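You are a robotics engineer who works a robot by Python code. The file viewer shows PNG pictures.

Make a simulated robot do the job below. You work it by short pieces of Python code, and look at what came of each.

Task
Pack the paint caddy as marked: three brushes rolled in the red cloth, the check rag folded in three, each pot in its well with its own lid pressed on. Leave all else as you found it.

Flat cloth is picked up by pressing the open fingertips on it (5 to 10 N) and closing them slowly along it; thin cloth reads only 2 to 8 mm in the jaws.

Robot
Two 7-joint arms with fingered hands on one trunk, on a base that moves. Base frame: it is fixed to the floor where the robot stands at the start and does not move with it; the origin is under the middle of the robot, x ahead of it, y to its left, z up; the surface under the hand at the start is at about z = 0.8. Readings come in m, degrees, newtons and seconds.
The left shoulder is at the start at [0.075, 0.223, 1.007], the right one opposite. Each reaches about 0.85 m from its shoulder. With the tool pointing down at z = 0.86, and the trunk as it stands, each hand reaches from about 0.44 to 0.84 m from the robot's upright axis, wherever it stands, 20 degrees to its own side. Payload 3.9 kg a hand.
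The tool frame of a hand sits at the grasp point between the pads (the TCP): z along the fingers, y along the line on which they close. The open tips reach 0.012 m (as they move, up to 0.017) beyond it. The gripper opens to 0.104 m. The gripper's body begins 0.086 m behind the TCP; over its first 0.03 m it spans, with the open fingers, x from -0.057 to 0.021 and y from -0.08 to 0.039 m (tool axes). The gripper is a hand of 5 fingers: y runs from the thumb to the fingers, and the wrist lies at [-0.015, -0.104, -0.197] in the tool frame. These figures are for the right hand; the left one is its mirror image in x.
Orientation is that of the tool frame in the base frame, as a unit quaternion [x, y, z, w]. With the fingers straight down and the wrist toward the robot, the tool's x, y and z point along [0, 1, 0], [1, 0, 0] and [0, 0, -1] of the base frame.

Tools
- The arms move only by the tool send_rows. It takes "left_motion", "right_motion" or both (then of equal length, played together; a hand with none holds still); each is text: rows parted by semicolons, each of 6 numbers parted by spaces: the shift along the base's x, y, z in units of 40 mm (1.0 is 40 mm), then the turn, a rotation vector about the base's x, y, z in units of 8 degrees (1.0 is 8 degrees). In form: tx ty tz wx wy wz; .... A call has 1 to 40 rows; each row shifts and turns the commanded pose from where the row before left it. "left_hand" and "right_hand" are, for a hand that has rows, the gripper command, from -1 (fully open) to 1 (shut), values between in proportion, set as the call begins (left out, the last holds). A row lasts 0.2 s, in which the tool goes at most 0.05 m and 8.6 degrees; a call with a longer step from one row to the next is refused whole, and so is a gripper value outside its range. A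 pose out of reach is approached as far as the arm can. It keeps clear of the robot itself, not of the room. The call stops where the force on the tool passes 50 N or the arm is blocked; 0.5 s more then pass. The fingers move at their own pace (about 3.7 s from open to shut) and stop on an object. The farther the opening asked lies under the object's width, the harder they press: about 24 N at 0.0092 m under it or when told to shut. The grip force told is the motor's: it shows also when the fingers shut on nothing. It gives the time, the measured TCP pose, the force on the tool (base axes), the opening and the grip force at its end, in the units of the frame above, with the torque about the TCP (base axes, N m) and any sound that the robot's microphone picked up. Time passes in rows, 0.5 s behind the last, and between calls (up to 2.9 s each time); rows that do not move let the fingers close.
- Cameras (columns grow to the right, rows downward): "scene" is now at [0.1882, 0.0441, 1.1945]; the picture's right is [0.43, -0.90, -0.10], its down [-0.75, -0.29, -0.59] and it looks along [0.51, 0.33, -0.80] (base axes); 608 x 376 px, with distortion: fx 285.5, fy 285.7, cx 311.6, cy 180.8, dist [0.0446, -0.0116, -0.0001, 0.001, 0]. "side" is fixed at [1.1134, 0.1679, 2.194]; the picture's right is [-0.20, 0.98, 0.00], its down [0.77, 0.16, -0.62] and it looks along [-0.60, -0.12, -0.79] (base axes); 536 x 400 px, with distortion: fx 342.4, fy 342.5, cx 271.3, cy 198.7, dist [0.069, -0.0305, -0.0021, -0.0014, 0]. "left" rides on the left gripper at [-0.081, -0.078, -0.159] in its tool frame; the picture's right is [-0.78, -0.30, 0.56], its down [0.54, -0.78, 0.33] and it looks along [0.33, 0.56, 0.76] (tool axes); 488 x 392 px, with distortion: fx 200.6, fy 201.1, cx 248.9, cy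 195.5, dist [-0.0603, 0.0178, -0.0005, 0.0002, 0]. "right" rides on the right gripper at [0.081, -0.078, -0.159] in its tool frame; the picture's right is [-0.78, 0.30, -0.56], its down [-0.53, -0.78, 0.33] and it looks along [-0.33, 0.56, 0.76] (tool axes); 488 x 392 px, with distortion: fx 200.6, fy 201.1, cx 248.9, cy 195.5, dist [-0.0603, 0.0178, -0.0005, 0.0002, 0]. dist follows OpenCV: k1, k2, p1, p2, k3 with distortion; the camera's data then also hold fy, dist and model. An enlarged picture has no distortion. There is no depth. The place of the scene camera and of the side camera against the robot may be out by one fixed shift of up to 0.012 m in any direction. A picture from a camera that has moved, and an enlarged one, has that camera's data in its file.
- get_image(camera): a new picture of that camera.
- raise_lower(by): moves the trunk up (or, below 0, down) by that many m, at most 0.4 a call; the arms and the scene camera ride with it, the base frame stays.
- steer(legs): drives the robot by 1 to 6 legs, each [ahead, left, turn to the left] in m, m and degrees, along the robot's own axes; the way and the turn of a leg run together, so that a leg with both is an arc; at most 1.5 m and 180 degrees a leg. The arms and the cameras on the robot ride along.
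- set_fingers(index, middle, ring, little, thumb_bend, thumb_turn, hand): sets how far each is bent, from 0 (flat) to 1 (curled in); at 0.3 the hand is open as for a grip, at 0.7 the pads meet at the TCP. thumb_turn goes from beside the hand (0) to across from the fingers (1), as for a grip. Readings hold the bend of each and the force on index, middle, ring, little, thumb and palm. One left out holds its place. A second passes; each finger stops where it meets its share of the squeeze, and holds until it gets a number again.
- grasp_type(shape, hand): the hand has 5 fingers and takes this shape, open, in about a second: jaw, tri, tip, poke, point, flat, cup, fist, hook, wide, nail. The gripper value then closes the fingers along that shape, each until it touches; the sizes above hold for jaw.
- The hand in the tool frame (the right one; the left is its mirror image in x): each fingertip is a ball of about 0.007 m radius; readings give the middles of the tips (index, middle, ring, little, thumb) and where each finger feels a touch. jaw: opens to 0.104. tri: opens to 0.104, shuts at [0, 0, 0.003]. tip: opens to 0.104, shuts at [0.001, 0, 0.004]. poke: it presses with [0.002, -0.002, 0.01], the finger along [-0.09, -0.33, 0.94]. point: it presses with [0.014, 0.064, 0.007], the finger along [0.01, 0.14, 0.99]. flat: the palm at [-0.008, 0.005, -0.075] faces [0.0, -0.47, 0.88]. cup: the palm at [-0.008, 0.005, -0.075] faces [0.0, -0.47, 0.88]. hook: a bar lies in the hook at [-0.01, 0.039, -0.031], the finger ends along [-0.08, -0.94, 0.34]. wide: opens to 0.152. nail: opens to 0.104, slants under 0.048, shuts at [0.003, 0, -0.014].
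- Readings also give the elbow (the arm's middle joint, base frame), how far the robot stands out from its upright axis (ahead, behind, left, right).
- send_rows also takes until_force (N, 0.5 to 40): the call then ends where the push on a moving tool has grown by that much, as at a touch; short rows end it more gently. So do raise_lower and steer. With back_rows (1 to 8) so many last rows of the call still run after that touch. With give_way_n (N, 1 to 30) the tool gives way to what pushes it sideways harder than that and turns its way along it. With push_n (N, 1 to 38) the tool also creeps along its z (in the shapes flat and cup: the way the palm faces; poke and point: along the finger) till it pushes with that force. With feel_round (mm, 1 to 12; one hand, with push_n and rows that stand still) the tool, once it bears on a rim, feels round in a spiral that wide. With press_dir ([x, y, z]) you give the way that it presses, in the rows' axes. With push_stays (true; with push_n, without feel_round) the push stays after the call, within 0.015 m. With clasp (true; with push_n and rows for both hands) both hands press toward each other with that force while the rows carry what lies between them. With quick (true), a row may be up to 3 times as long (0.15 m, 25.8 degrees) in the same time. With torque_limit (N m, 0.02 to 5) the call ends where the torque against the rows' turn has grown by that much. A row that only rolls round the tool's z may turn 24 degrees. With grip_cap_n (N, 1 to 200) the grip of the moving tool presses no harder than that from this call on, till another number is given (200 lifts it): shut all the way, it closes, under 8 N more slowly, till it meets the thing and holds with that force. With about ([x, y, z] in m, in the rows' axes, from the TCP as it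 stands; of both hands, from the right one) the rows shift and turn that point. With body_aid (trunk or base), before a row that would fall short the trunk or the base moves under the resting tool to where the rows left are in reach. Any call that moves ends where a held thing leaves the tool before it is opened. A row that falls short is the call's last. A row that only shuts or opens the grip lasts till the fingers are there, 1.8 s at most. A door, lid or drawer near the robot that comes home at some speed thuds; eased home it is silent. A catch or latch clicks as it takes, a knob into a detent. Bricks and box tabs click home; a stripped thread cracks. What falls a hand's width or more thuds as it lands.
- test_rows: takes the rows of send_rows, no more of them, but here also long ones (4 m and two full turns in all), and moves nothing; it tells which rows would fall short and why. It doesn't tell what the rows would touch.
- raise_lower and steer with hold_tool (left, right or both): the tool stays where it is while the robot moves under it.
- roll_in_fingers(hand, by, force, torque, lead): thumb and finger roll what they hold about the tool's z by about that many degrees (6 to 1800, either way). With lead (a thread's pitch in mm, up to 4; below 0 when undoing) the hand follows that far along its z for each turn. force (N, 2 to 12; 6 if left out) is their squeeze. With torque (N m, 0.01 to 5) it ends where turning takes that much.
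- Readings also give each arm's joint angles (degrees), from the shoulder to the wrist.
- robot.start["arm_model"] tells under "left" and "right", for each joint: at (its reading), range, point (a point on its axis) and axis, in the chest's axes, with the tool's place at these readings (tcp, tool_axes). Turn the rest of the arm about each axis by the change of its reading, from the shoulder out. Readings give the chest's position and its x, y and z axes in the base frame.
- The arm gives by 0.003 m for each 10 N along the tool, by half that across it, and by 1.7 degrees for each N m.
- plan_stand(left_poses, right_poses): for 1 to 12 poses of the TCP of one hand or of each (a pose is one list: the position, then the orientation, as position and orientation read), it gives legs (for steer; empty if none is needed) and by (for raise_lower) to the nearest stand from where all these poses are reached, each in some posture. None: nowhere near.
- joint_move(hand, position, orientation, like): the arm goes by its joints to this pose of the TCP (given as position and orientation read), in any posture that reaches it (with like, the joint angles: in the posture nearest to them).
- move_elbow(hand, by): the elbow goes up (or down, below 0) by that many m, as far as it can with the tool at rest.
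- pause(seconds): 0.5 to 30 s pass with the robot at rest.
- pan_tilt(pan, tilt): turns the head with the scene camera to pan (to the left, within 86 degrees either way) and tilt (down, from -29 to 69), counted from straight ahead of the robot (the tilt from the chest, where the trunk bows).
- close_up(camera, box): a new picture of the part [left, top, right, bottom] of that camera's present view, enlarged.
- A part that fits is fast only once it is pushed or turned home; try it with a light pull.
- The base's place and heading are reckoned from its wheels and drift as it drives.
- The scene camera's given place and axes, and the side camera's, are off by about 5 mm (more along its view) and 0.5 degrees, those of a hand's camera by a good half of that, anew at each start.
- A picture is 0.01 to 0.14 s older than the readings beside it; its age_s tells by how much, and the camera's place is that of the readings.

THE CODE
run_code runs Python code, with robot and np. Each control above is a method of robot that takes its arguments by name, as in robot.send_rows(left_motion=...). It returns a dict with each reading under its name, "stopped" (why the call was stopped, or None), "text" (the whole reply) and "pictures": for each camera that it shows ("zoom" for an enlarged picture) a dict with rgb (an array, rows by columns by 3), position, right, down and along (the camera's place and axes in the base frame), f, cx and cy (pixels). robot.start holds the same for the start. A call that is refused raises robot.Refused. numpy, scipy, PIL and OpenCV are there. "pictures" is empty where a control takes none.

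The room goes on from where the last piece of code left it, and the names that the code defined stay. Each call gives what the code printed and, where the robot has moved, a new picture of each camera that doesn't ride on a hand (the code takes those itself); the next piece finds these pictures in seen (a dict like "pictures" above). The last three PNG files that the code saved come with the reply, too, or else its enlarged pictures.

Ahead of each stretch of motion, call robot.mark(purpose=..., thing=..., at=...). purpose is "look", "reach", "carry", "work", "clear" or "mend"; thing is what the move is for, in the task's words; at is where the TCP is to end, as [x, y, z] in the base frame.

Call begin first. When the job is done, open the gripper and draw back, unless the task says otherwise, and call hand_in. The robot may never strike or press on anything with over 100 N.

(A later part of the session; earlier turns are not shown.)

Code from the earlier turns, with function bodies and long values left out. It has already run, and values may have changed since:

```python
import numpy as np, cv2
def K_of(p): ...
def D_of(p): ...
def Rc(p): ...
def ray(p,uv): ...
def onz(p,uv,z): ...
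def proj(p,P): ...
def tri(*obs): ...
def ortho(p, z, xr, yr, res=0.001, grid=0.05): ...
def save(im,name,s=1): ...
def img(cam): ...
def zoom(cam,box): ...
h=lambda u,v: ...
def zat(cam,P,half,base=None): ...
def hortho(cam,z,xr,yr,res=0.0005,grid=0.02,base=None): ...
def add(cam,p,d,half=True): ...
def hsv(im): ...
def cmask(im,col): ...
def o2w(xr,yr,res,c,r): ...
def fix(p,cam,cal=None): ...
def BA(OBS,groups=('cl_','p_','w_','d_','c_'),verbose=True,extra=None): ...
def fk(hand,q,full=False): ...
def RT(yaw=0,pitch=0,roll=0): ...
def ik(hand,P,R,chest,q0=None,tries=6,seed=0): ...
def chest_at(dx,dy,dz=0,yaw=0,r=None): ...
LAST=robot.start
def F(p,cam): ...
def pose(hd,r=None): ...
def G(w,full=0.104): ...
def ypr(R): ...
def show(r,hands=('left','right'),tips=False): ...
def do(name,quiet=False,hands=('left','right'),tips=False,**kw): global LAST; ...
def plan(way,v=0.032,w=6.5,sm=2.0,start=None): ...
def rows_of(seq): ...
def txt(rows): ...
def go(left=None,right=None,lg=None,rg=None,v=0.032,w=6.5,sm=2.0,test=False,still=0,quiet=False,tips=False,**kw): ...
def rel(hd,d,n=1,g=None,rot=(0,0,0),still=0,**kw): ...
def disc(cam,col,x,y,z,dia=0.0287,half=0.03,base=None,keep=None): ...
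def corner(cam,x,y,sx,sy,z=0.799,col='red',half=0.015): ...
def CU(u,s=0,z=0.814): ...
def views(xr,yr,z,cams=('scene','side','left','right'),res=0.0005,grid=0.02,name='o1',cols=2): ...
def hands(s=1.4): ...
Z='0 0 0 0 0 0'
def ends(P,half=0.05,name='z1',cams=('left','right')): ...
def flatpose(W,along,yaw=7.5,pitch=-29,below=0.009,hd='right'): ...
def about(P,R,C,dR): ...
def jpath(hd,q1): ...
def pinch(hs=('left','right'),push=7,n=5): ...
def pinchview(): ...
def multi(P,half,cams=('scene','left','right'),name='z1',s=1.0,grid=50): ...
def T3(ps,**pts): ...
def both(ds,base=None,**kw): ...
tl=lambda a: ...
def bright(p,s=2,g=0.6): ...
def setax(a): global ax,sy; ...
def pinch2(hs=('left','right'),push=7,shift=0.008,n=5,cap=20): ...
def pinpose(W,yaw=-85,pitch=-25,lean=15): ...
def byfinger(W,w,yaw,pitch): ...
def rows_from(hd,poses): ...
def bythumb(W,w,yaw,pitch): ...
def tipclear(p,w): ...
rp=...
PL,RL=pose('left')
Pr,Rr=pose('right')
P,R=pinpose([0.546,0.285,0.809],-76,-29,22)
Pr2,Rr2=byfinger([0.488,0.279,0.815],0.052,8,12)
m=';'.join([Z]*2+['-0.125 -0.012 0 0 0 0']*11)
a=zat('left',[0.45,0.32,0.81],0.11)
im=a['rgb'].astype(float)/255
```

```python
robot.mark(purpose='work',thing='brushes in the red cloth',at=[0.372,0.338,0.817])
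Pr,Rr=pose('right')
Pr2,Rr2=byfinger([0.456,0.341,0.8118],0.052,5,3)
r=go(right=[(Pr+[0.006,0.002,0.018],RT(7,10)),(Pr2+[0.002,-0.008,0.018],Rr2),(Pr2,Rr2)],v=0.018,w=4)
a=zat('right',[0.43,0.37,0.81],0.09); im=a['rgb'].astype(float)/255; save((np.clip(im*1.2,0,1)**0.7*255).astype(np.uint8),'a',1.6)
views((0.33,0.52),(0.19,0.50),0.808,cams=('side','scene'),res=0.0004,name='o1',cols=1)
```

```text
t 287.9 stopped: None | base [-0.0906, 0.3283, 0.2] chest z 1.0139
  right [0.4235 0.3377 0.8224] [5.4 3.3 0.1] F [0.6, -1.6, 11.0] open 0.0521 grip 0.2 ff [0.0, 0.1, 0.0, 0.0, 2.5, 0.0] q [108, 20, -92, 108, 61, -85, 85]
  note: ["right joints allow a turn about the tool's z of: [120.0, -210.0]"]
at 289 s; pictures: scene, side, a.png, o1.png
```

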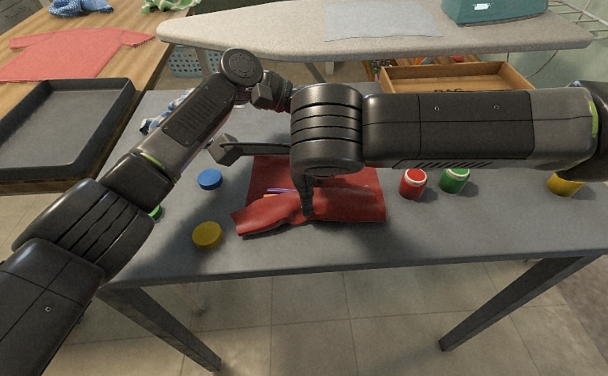

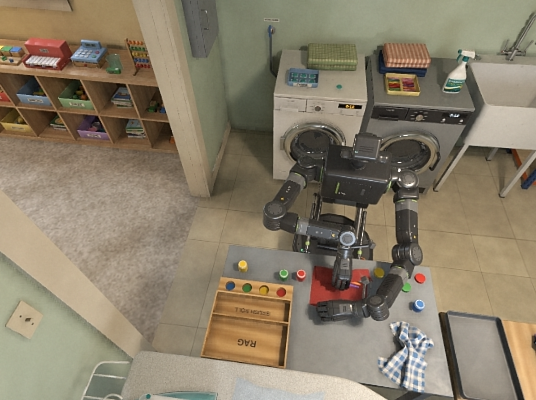

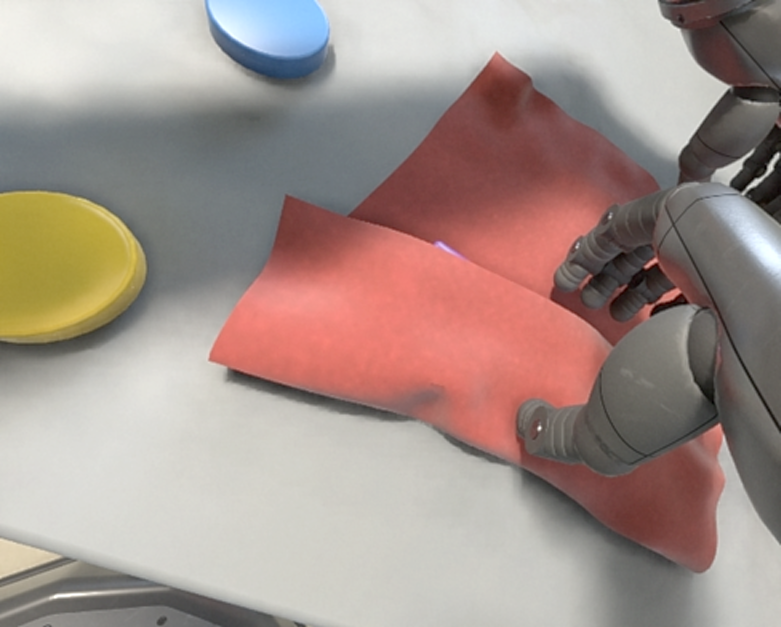

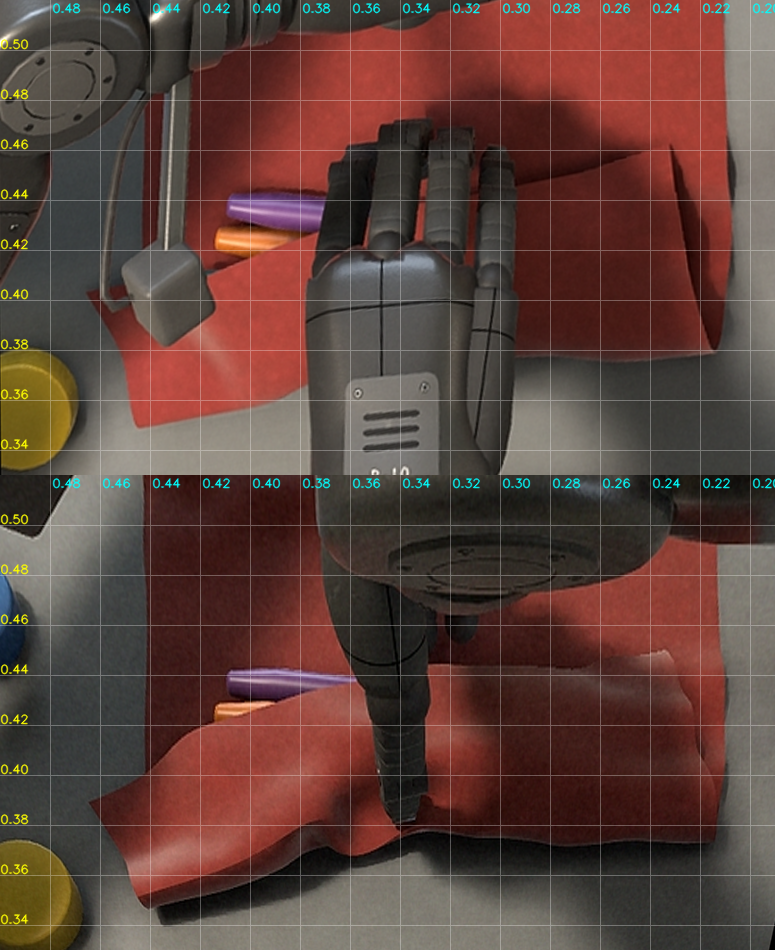

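```python
rp=[byfinger(W,w,5,p) for W,w,p in (([0.457,0.341,0.823],0.056,6),([0.457,0.341,0.824],0.061,10),([0.457,0.341,0.820],0.067,13),([0.456,0.340,0.815],0.072,14),([0.455,0.339,0.8122],0.078,14))]
for i in range(1,11):
    rp.append(byfinger([0.455-0.047*i/10,0.339-0.003*i/10,0.8122],0.080,5,14-0.8*i))
r=do('send_rows',right_motion=rows_from('right',rp),right_hand=G(0.080))
for hd in('left','right'):
    Pq,Rq=pose(hd); print(np.round(Pq+Rq.apply(np.array(LAST[hd+'_fingertips'])),4))
a=zat('right',[0.41,0.37,0.81],0.09); im=a['rgb'].astype(float)/255; save((np.clip(im*1.2,0,1)**0.7*255).astype(np.uint8),'a',1.6)
views((0.33,0.58),(0.19,0.50),0.808,cams=('side','scene'),res=0.0004,name='o1',cols=1)
```

```text
t 292.6 stopped: None | base [-0.0906, 0.3283, 0.2] chest z 1.0144
  left [0.5543 0.2681 0.8198] [-66.  -21.8 -22.9] F [-0.6, -0.7, 6.5] open 0.0253 grip 0.1 ff [0.1, 0.1, 0.0, 0.0, 5.2, 0.0] q [83, 8, -50, 46, 104, -68, -41]
  right [0.3616 0.3324 0.8166] [ 4.9  5.6 -0.2] F [1.6, 0.1, 2.4] open 0.0806 grip 0.1 ff [0.0, 0.0, 0.0, 0.0, 0.0, 0.0] q [108, 21, -91, 119, 63, -90, 94]
  note: ["right joints allow a turn about the tool's z of: [120.0, -230.0]"]
[[0.5552 0.2485 0.8251]
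 [0.5699 0.2531 0.8196]
 [0.5862 0.2578 0.8176]
 [0.6042 0.2657 0.8225]
 [0.5455 0.2839 0.8104]]
[[0.4077 0.3419 0.8082]
 [0.4087 0.3254 0.8086]
 [0.4113 0.3082 0.8119]
 [0.414  0.295  0.8265]
 [0.3139 0.3286 0.8188]]
at 293 s; pictures: scene, side, a.png, o1.png
```

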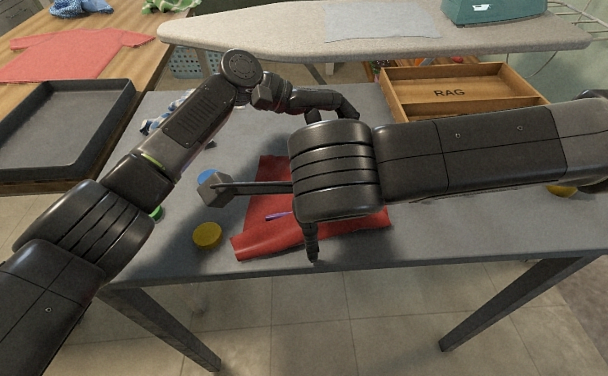

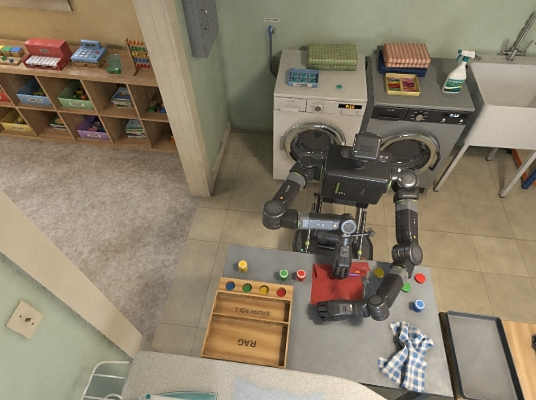

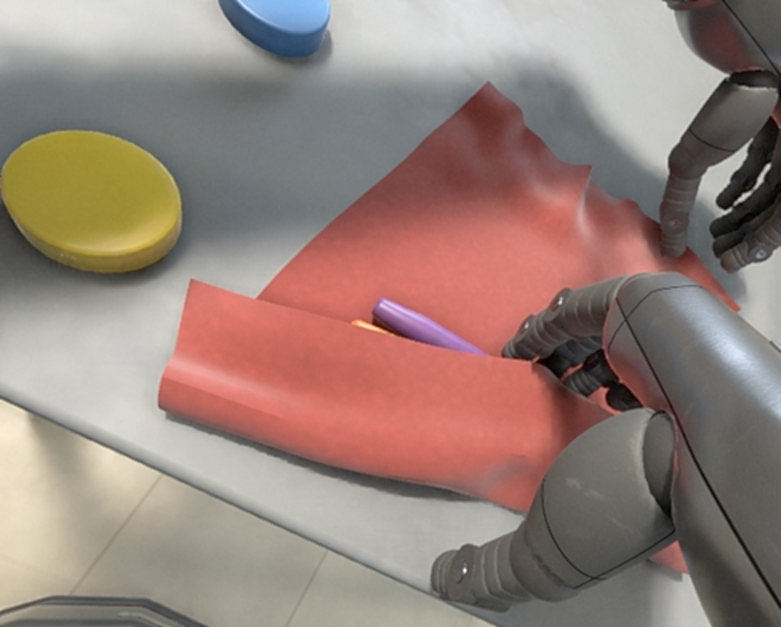

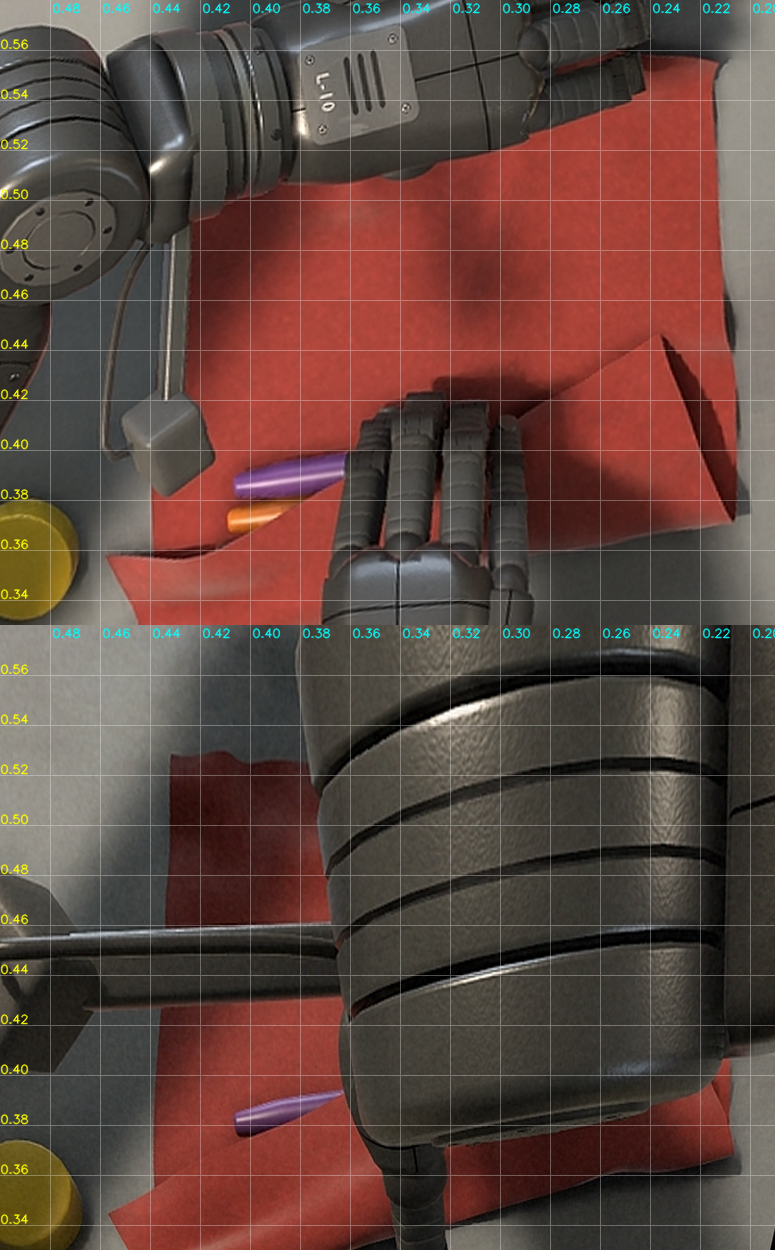

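```python
robot.mark(purpose='reach',thing='tail of the red cloth',at=[0.525,0.245,0.845])
PL,RL=pose('left'); Pr,Rr=pose('right')
lw=[(PL+[-0.002,0.01,0.03],RL),(np.array([0.535,0.37,0.865]),RT(-40,-10,-10)),(np.array([0.500,0.402,0.850]),RT(-13,0))]
rw=[(Pr+[0.008,-0.002,0.03],RT(6,5)),(np.array([0.43,0.27,0.865]),RT(16,2)),(np.array([0.520,0.243,0.850]),RT(27,0))]
t=go(left=lw,right=rw,test=True,v=0.025,w=5.5)
```

```text
16 rows: every row is in reach
left fingertips at the last pose, as now bent (base frame): [[0.517, 0.393, 0.841], [0.521, 0.41, 0.841], [0.526, 0.425, 0.845], [0.531, 0.44, 0.857], [0.48, 0.408, 0.842]]
right fingertips at the last pose, as now bent (base frame): [[0.559, 0.27, 0.845], [0.566, 0.255, 0.845], [0.575, 0.24, 0.849], [0.581, 0.227, 0.863], [0.477, 0.222, 0.846]]
at 293 s; pictures: scene, side
```

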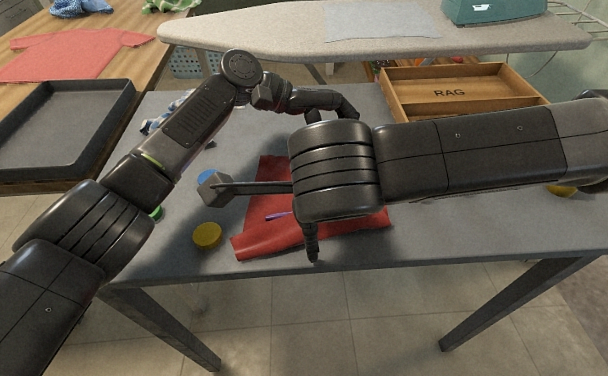

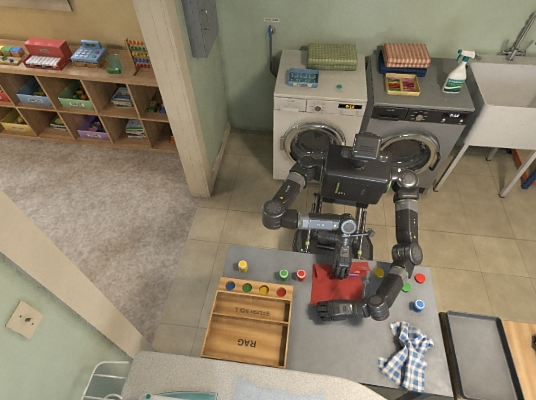

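```python
r=go(left=lw,right=rw,lg=G(0.030),rg=G(0.030),v=0.025,w=5.5,grip_cap_n=20)
views((0.30,0.60),(0.18,0.50),0.803,cams=('scene','side','left','right'),res=0.0005,name='o1',cols=2)
```

```text
t 296.3 stopped: None | base [-0.0906, 0.3283, 0.2] chest z 1.0142
  left [0.4998 0.403  0.8456] [-13.4   0.1   0.1] F [0.2, 0.2, -0.3] open 0.0298 grip 0.0 ff [0.0, 0.0, 0.0, 0.1, 0.0, 0.0] q [92, 31, -68, 102, 54, -85, 51]
  right [0.5201 0.2428 0.8491] [26.9  0.4  0. ] F [-0.2, -0.1, 0.3] open 0.0295 grip 0.0 ff [0.1, 0.0, 0.1, 0.0, 0.0, 0.0] q [106, 35, -87, 95, 72, -64, 37]
  note: ["left joints allow a turn about the tool's z of: [130.0, -140.0]", "right joints allow a turn about the tool's z of: [140.0, -110.0]"]
at 296 s; pictures: scene, side, o1.png
```

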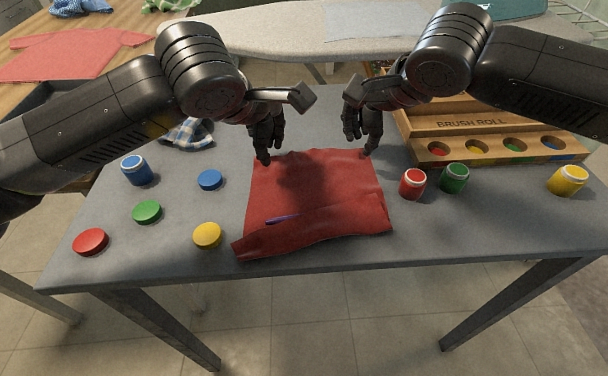

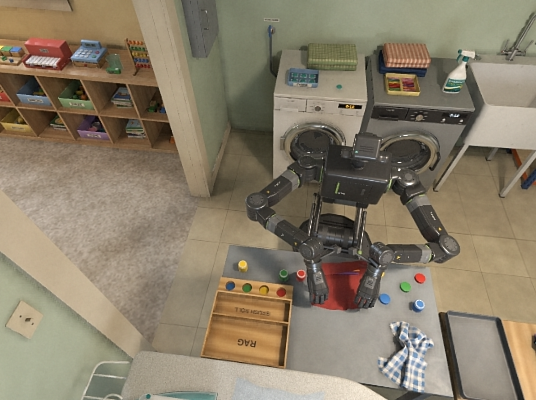

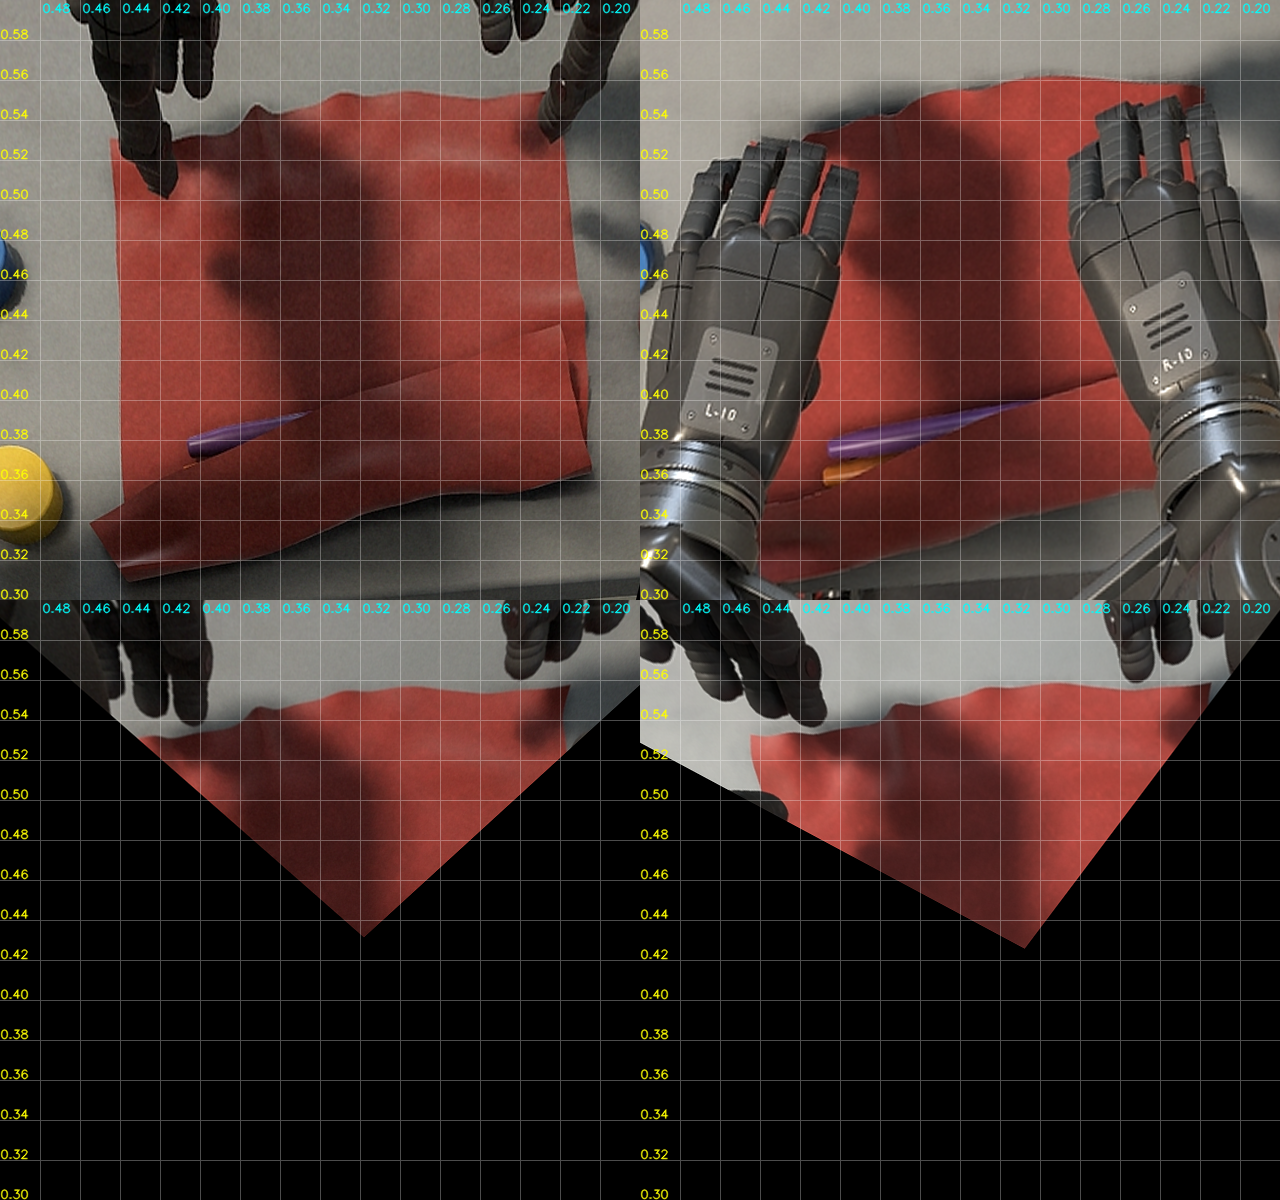

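```python
robot.mark(purpose='reach',thing='tail of the red cloth',at=[0.524,0.25,0.813])
r=go(left=[(np.array([0.503,0.402,0.8165]),RT(-13,0))],right=[(np.array([0.524,0.250,0.8165]),RT(27,0))],v=0.012,quiet=True)
pinch2(('left','right'),7,-0.004)
robot.mark(purpose='work',thing='tail of the red cloth',at=[0.55,0.25,0.845])
PL,RL=pose('left'); Pr,Rr=pose('right')
r=go(left=[(PL+[0.028,-0.001,0.03],RL)],right=[(Pr+[0.02,0.001,0.03],Rr)],v=0.012)
hands()
c=zat('scene',[0.46,0.33,0.81],0.19); save(c['rgb'],'c',1.5)
```

```text
t 298.8 stopped: None | base [-0.0906, 0.3283, 0.2] chest z 1.0131
  left [0.5029 0.4021 0.812 ] [-12.8   0.2  -0. ] F [-0.4, -0.2, 6.4] open 0.0308 grip 0.0 ff [0.1, 0.1, 0.0, 0.1, 1.3, 0.1] q [90, 31, -71, 101, 51, -81, 53]
  right [0.5234 0.2507 0.8122] [26.9 -0.4  0.2] F [-0.3, -0.3, 7.0] open 0.0301 grip 0.1 ff [0.0, 0.0, 0.0, 0.0, 0.1, 0.0] q [102, 34, -88, 95, 67, -61, 39]
  note: ["left joints allow a turn about the tool's z of: [140.0, -150.0]", "right joints allow a turn about the tool's z of: [140.0, -110.0]"]
   torque [[-0.03, 0.0, -0.01], [-0.05, 0.03, -0.01]]
t 302.2 stopped: None | base [-0.0906, 0.3283, 0.2] chest z 1.0129
  left [0.5001 0.4025 0.812 ] [-12.9  -0.4  -0. ] F [1.4, -0.6, 6.9] open 0.0 grip 20.1 ff [0.0, 0.0, 0.0, 0.0, 0.1, 0.1] q [89, 31, -71, 102, 50, -81, 53]
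  right [0.5215 0.2499 0.8122] [26.9 -0.5  0.2] F [1.0, 1.1, 6.6] open 0.0 grip 20.0 ff [0.0, 0.1, 0.0, 0.0, 0.6, 0.0] q [102, 35, -88, 96, 67, -61, 39]
  note: ["left joints allow a turn about the tool's z of: [140.0, -150.0]", "right joints allow a turn about the tool's z of: [150.0, -110.0]"]
t 303.9 stopped: None | base [-0.0906, 0.3283, 0.2] chest z 1.0128
  left [0.5273 0.4021 0.8375] [-12.8   0.    0. ] F [-0.1, 0.0, -0.4] open 0.0 grip 19.9 ff [0.0, 0.0, 0.0, 0.0, 0.0, 0.1] q [92, 29, -69, 95, 53, -82, 49]
  right [0.5404 0.2494 0.8383] [26.8 -0.1  0.3] F [-0.4, 0.1, 0.2] open 0.0 grip 20.4 ff [0.1, 0.1, 0.1, 0.0, 0.0, 0.0] q [105, 33, -86, 90, 71, -63, 35]
  note: ["left joints allow a turn about the tool's z of: [120.0, -120.0]", "right joints allow a turn about the tool's z of: [130.0, -90.0]"]
at 304 s; pictures: scene, side, h.png, c.png
```

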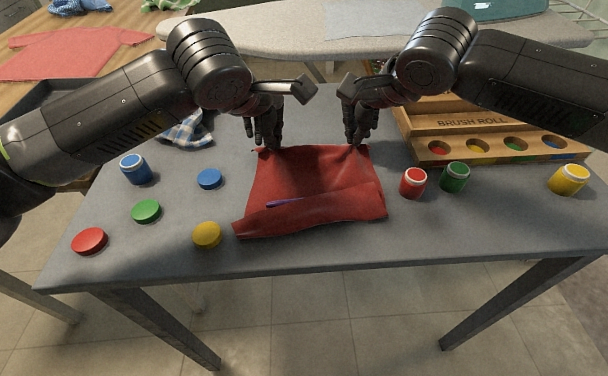

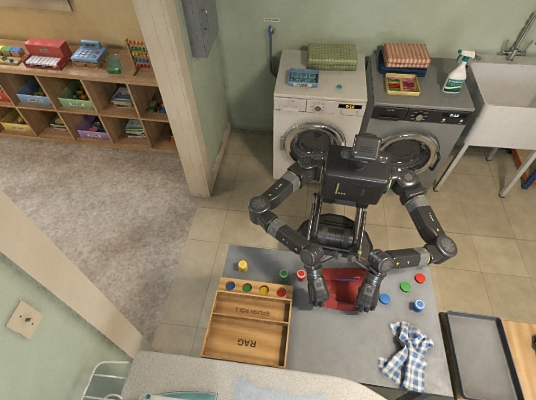

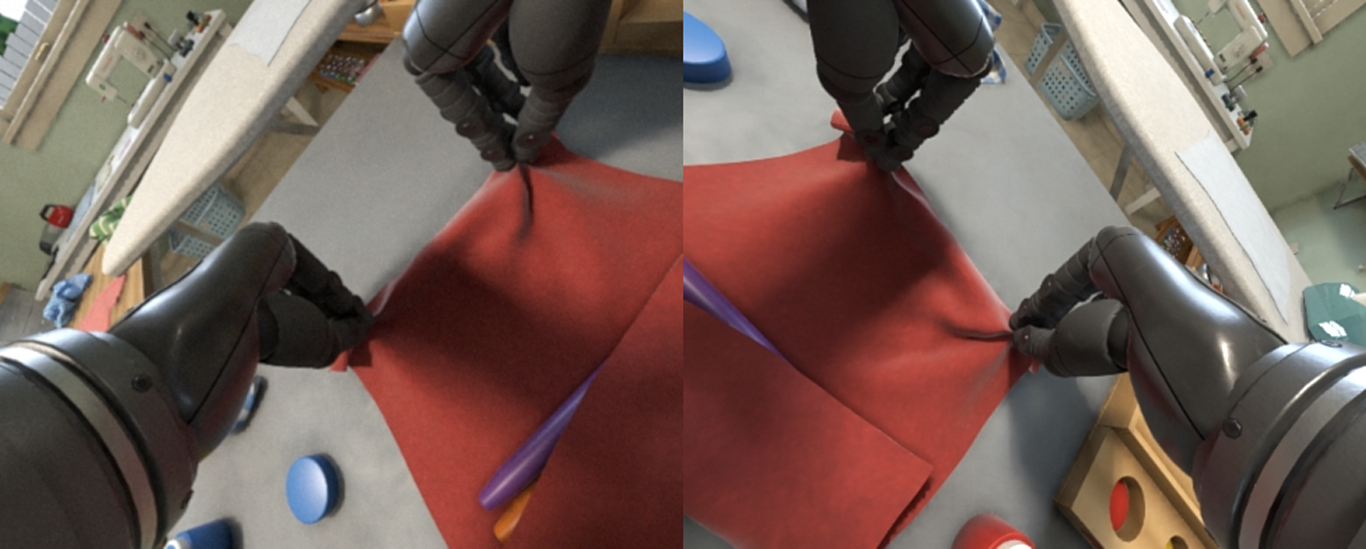

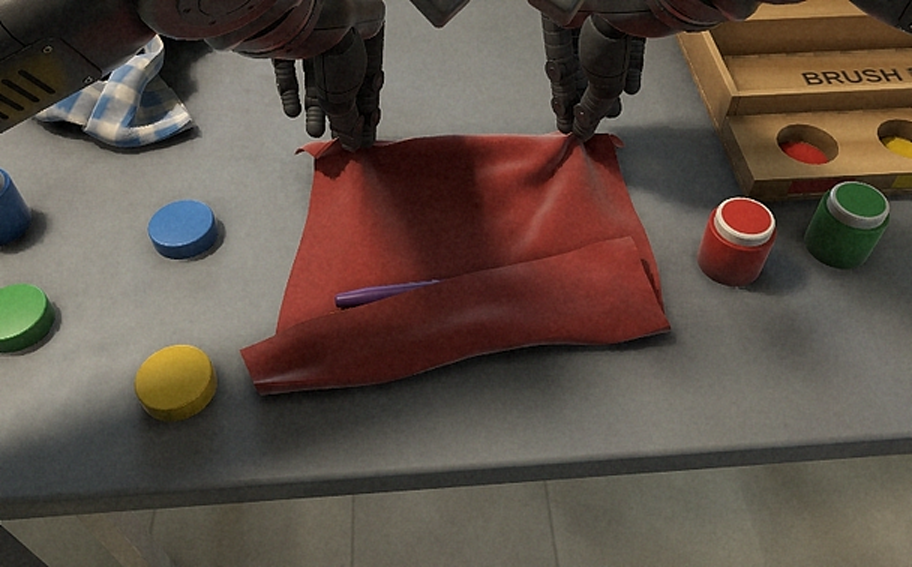

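```python
robot.mark(purpose='work',thing='tail of the red cloth',at=[0.592,0.25,0.835])
PL,RL=pose('left'); Pr,Rr=pose('right')
r=go(left=[(np.array([0.598,0.402,0.835]),RT(-18,0))],right=[(np.array([0.592,0.2505,0.835]),RT(22,0))],v=0.016)
views((0.36,0.64),(0.18,0.50),0.808,cams=('scene','side'),res=0.0005,name='o1',cols=2)
c=zat('scene',[0.50,0.33,0.81],0.19); save(c['rgb'],'c',1.5)
```

```text
t 305.7 stopped: None | base [-0.0906, 0.3283, 0.2] chest z 1.0131
  left [0.598 0.402 0.835] [-17.6   0.    0. ] F [-0.1, 0.3, -0.3] open 0.0 grip 20.2 ff [0.0, 0.0, 0.0, 0.0, 0.0, 0.0] q [94, 22, -68, 75, 57, -73, 32]
  right [0.5917 0.2518 0.8339] [22.3  0.1  0.1] F [-0.4, 0.0, 0.3] open 0.0 grip 19.7 ff [0.0, 0.1, 0.1, 0.0, 0.0, 0.0] q [105, 26, -87, 76, 71, -62, 32]
  note: ["left joints allow a turn about the tool's z of: [70.0, -90.0]", "right joints allow a turn about the tool's z of: [100.0, -70.0]"]
at 306 s; pictures: scene, side, o1.png, c.png
```

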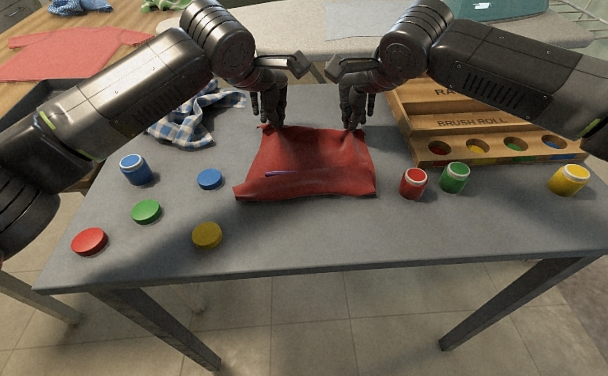

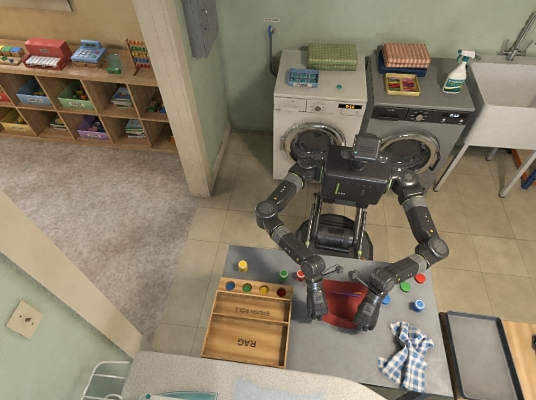

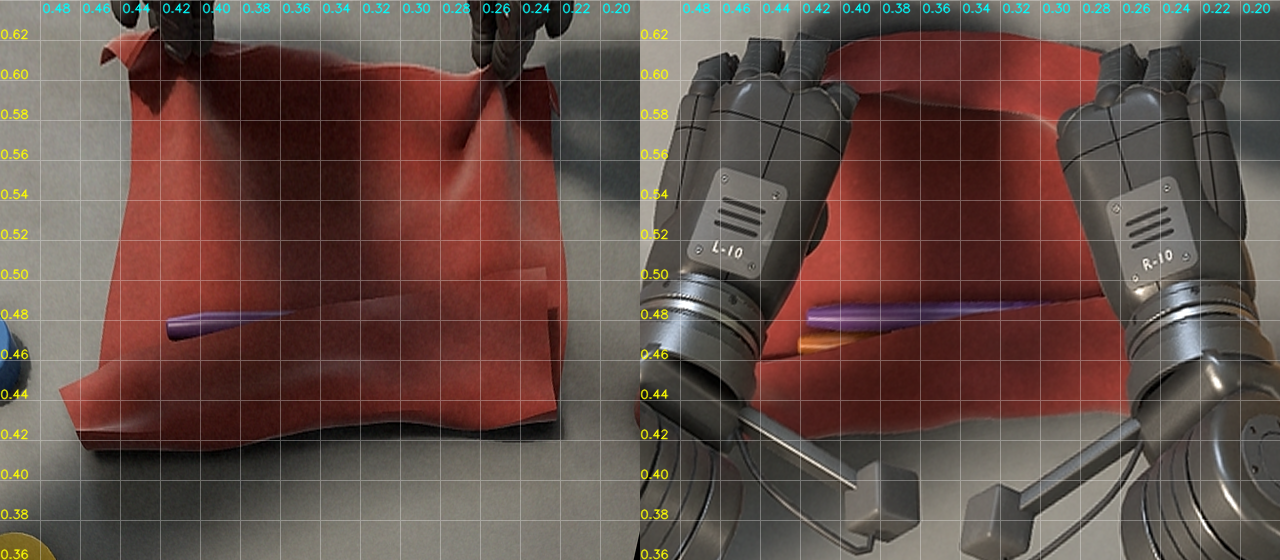

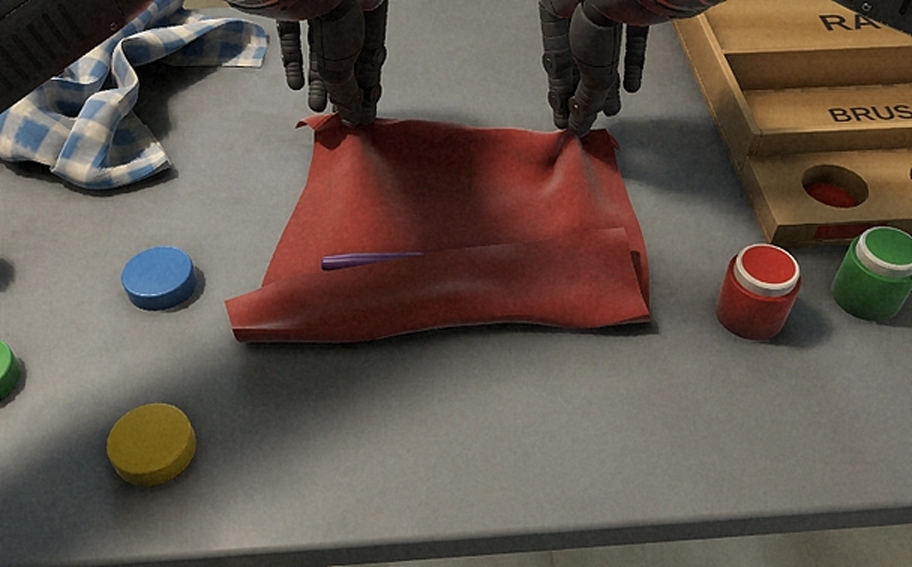

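```python
def arcpath(cx,L,y,yaw,last):
    out=[]
    for thd,sl in ((35,0.003),(60,0.005),(90,0.006),(120,0.005),(145,0.003),(162,0.0)):
        t=np.radians(thd); f=L-0.008*t-sl
        W=np.array([cx+0.008*np.sin(t)+f*np.cos(t),y,0.807-0.008*np.cos(t)+f*np.sin(t)])
        R=RT(yaw,-24*min(1,thd/150))
        out.append((W-R.apply([0,0,0.008]),R))
    out.append((np.array(last),RT(yaw,-24)))
    return out
lw=arcpath(0.480,0.120,0.402,-18,[0.379,0.402,0.826])
rw=arcpath(0.484,0.112,0.2515,22,[0.388,0.2515,0.826])
for a,b in zip(lw,rw): print(np.round(a[0],3),np.round(b[0],3))
t=go(left=lw,right=rw,test=True,v=0.02,w=4)
if 'every row is in reach' in str(t):
    robot.mark(purpose='work',thing='red cloth over the brushes',at=[0.388,0.2515,0.826])
    r=go(left=lw,right=rw,v=0.02,w=4)
    hands()
    views((0.33,0.55),(0.18,0.50),0.81,cams=('side',),res=0.0004,name='o1',cols=1)
```

```text
[0.576 0.402 0.873] [0.573 0.251 0.868]
[0.539 0.402 0.903] [0.539 0.251 0.896]
[0.486 0.403 0.916] [0.49  0.251 0.908]
[0.435 0.403 0.904] [0.443 0.251 0.897]
[0.402 0.403 0.876] [0.413 0.25  0.872]
[0.387 0.403 0.852] [0.398 0.25  0.85 ]
[0.379 0.402 0.826] [0.388 0.252 0.826]
17 rows: every row is in reach
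left fingertips at the last pose, as now bent (base frame): [[0.379, 0.395, 0.822], [0.386, 0.412, 0.822], [0.388, 0.429, 0.826], [0.389, 0.444, 0.837], [0.378, 0.404, 0.823]]
right fingertips at the last pose, as now bent (base frame): [[0.388, 0.258, 0.823], [0.393, 0.242, 0.824], [0.398, 0.225, 0.825], [0.401, 0.209, 0.838], [0.384, 0.249, 0.821]]
t 309.6 stopped: None | base [-0.0906, 0.3283, 0.2] chest z 1.0144
  left [0.3788 0.4027 0.8253] [-18.1 -23.7  -0.1] F [-0.1, 0.8, 0.1] open 0.0 grip 20.2 ff [0.0, 0.1, 0.1, 0.0, 0.0, 0.0] q [77, 45, -73, 141, 19, -83, 71]
  right [0.3876 0.2505 0.8264] [ 22.  -23.7  -0.3] F [-0.4, 0.1, 0.5] open 0.0 grip 20.0 ff [0.1, 0.0, 0.0, 0.1, 0.0, 0.0] q [93, 50, -89, 140, 22, -72, 78]
  note: ["left joints allow a turn about the tool's z of: [260.0, -30.0]", "right joints allow a turn about the tool's z of: [90.0, -50.0]"]
at 310 s; pictures: scene, side, h.png, o1.png
```

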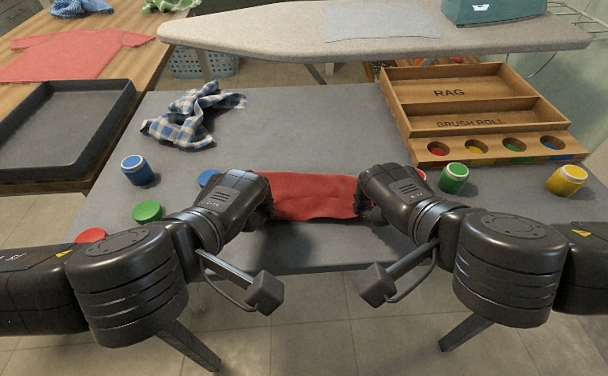

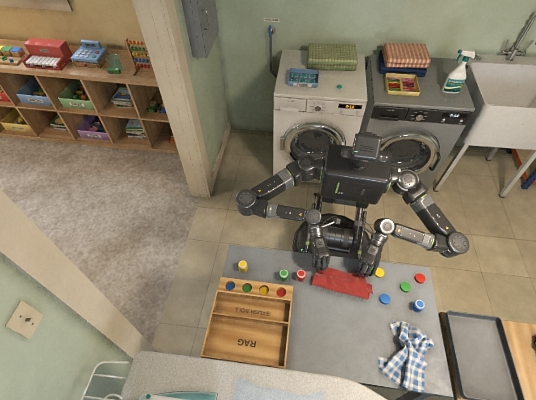

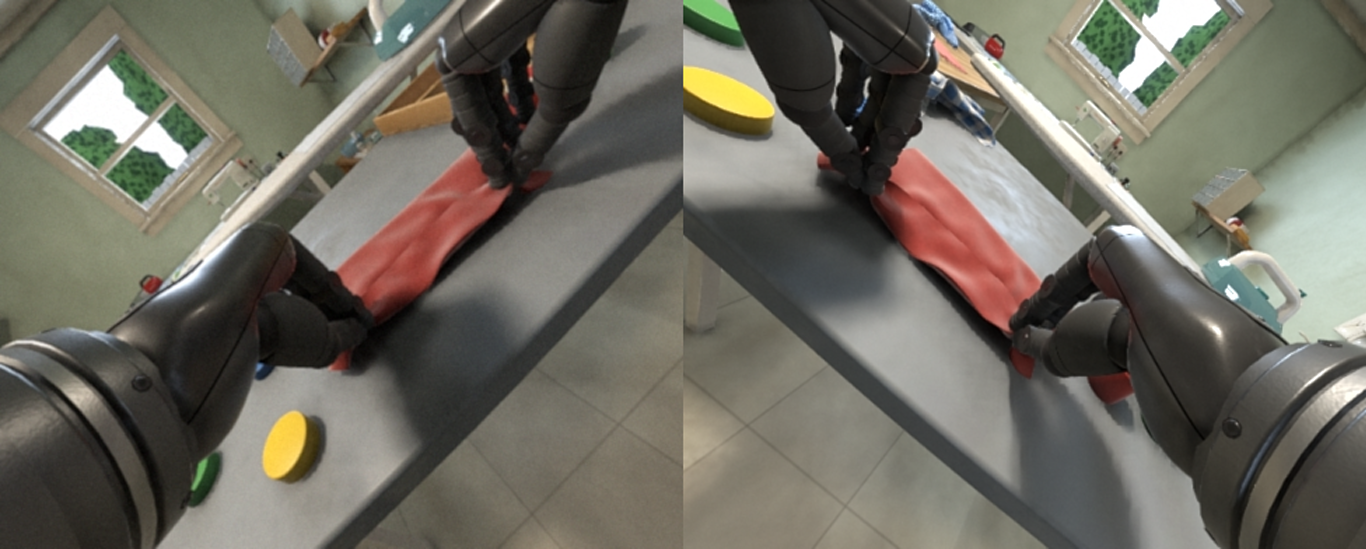

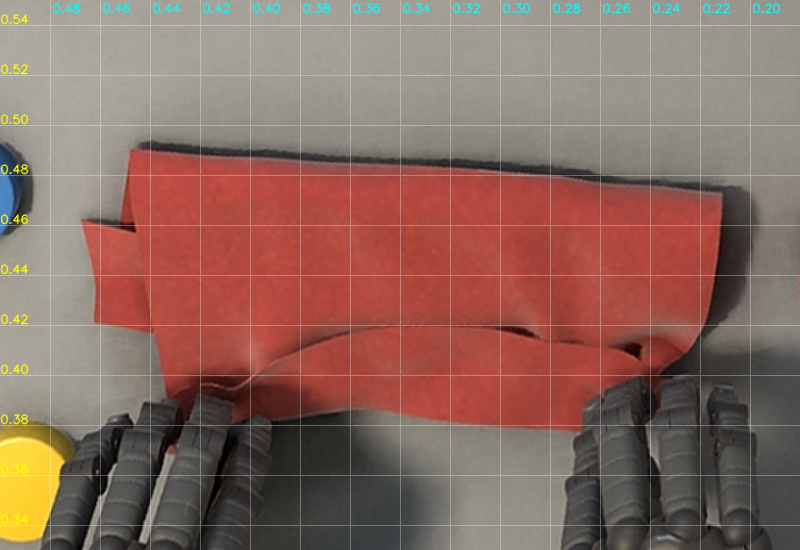

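```python
robot.mark(purpose='clear',thing='red cloth',at=[0.42,0.33,0.86])
PL,RL=pose('left'); Pr,Rr=pose('right')
dl=RL.apply([0,-1,0]); dr=Rr.apply([0,-1,0]); dl[2]=0; dr[2]=0
ml=txt([np.r_[(dl*0.003+[0,0,0.0005])/0.04,0,0,0]]*4) if False else ';'.join([' '.join(f'{v:.4f}' for v in np.r_[(dl*0.003)/0.04,0,0,0])]*4)
mr=';'.join([' '.join(f'{v:.4f}' for v in np.r_[(dr*0.003)/0.04,0,0,0])]*4)
r=do('send_rows',left_motion=ml,right_motion=mr,left_hand=G(0.024),right_hand=G(0.024),quiet=True)
PL,RL=pose('left'); Pr,Rr=pose('right')
lw=[(PL+[-0.004,0.004,0.04],RT(-20,-18)),(np.array([0.42,0.50,0.89]),RT(-38,-10)),(np.array([0.45,0.56,0.892]),RT(-52,-8))]
rw=[(Pr+[-0.004,0.0,0.035],RT(18,-18)),(np.array([0.40,0.29,0.865]),RT(8,-12)),(np.array([0.425,0.335,0.862]),RT(0,-8))]
r=go(left=lw,right=rw,v=0.025,w=5)
views((0.33,0.53),(0.18,0.50),0.812,cams=('side','left'),res=0.0004,name='o1',cols=1)
a=zat('left',[0.43,0.40,0.81],0.09); im=a['rgb'].astype(float)/255; save((np.clip(im*1.1,0,1)**0.8*255).astype(np.uint8),'a',2)
```

```text
t 314.0 stopped: None | base [-0.0906, 0.3283, 0.2] chest z 1.0142
  left [0.4504 0.5596 0.8915] [-52.3  -8.3  -0.2] F [-0.1, 0.3, 0.0] open 0.0252 grip 0.1 ff [0.0, 0.0, 0.0, 0.0, 0.0, 0.0] q [88, 63, -58, 104, 98, -66, -14]
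  right [0.4256 0.335  0.8621] [ 0.  -8.3  0. ] F [-0.4, -0.1, 0.4] open 0.0237 grip 0.1 ff [0.0, 0.1, 0.1, 0.0, 0.1, 0.0] q [104, 19, -84, 115, 48, -98, 90]
  note: ["left joints allow a turn about the tool's z of: [150.0, -180.0]", "right joints allow a turn about the tool's z of: [110.0, -240.0]"]
at 314 s; pictures: scene, side, o1.png, a.png
```

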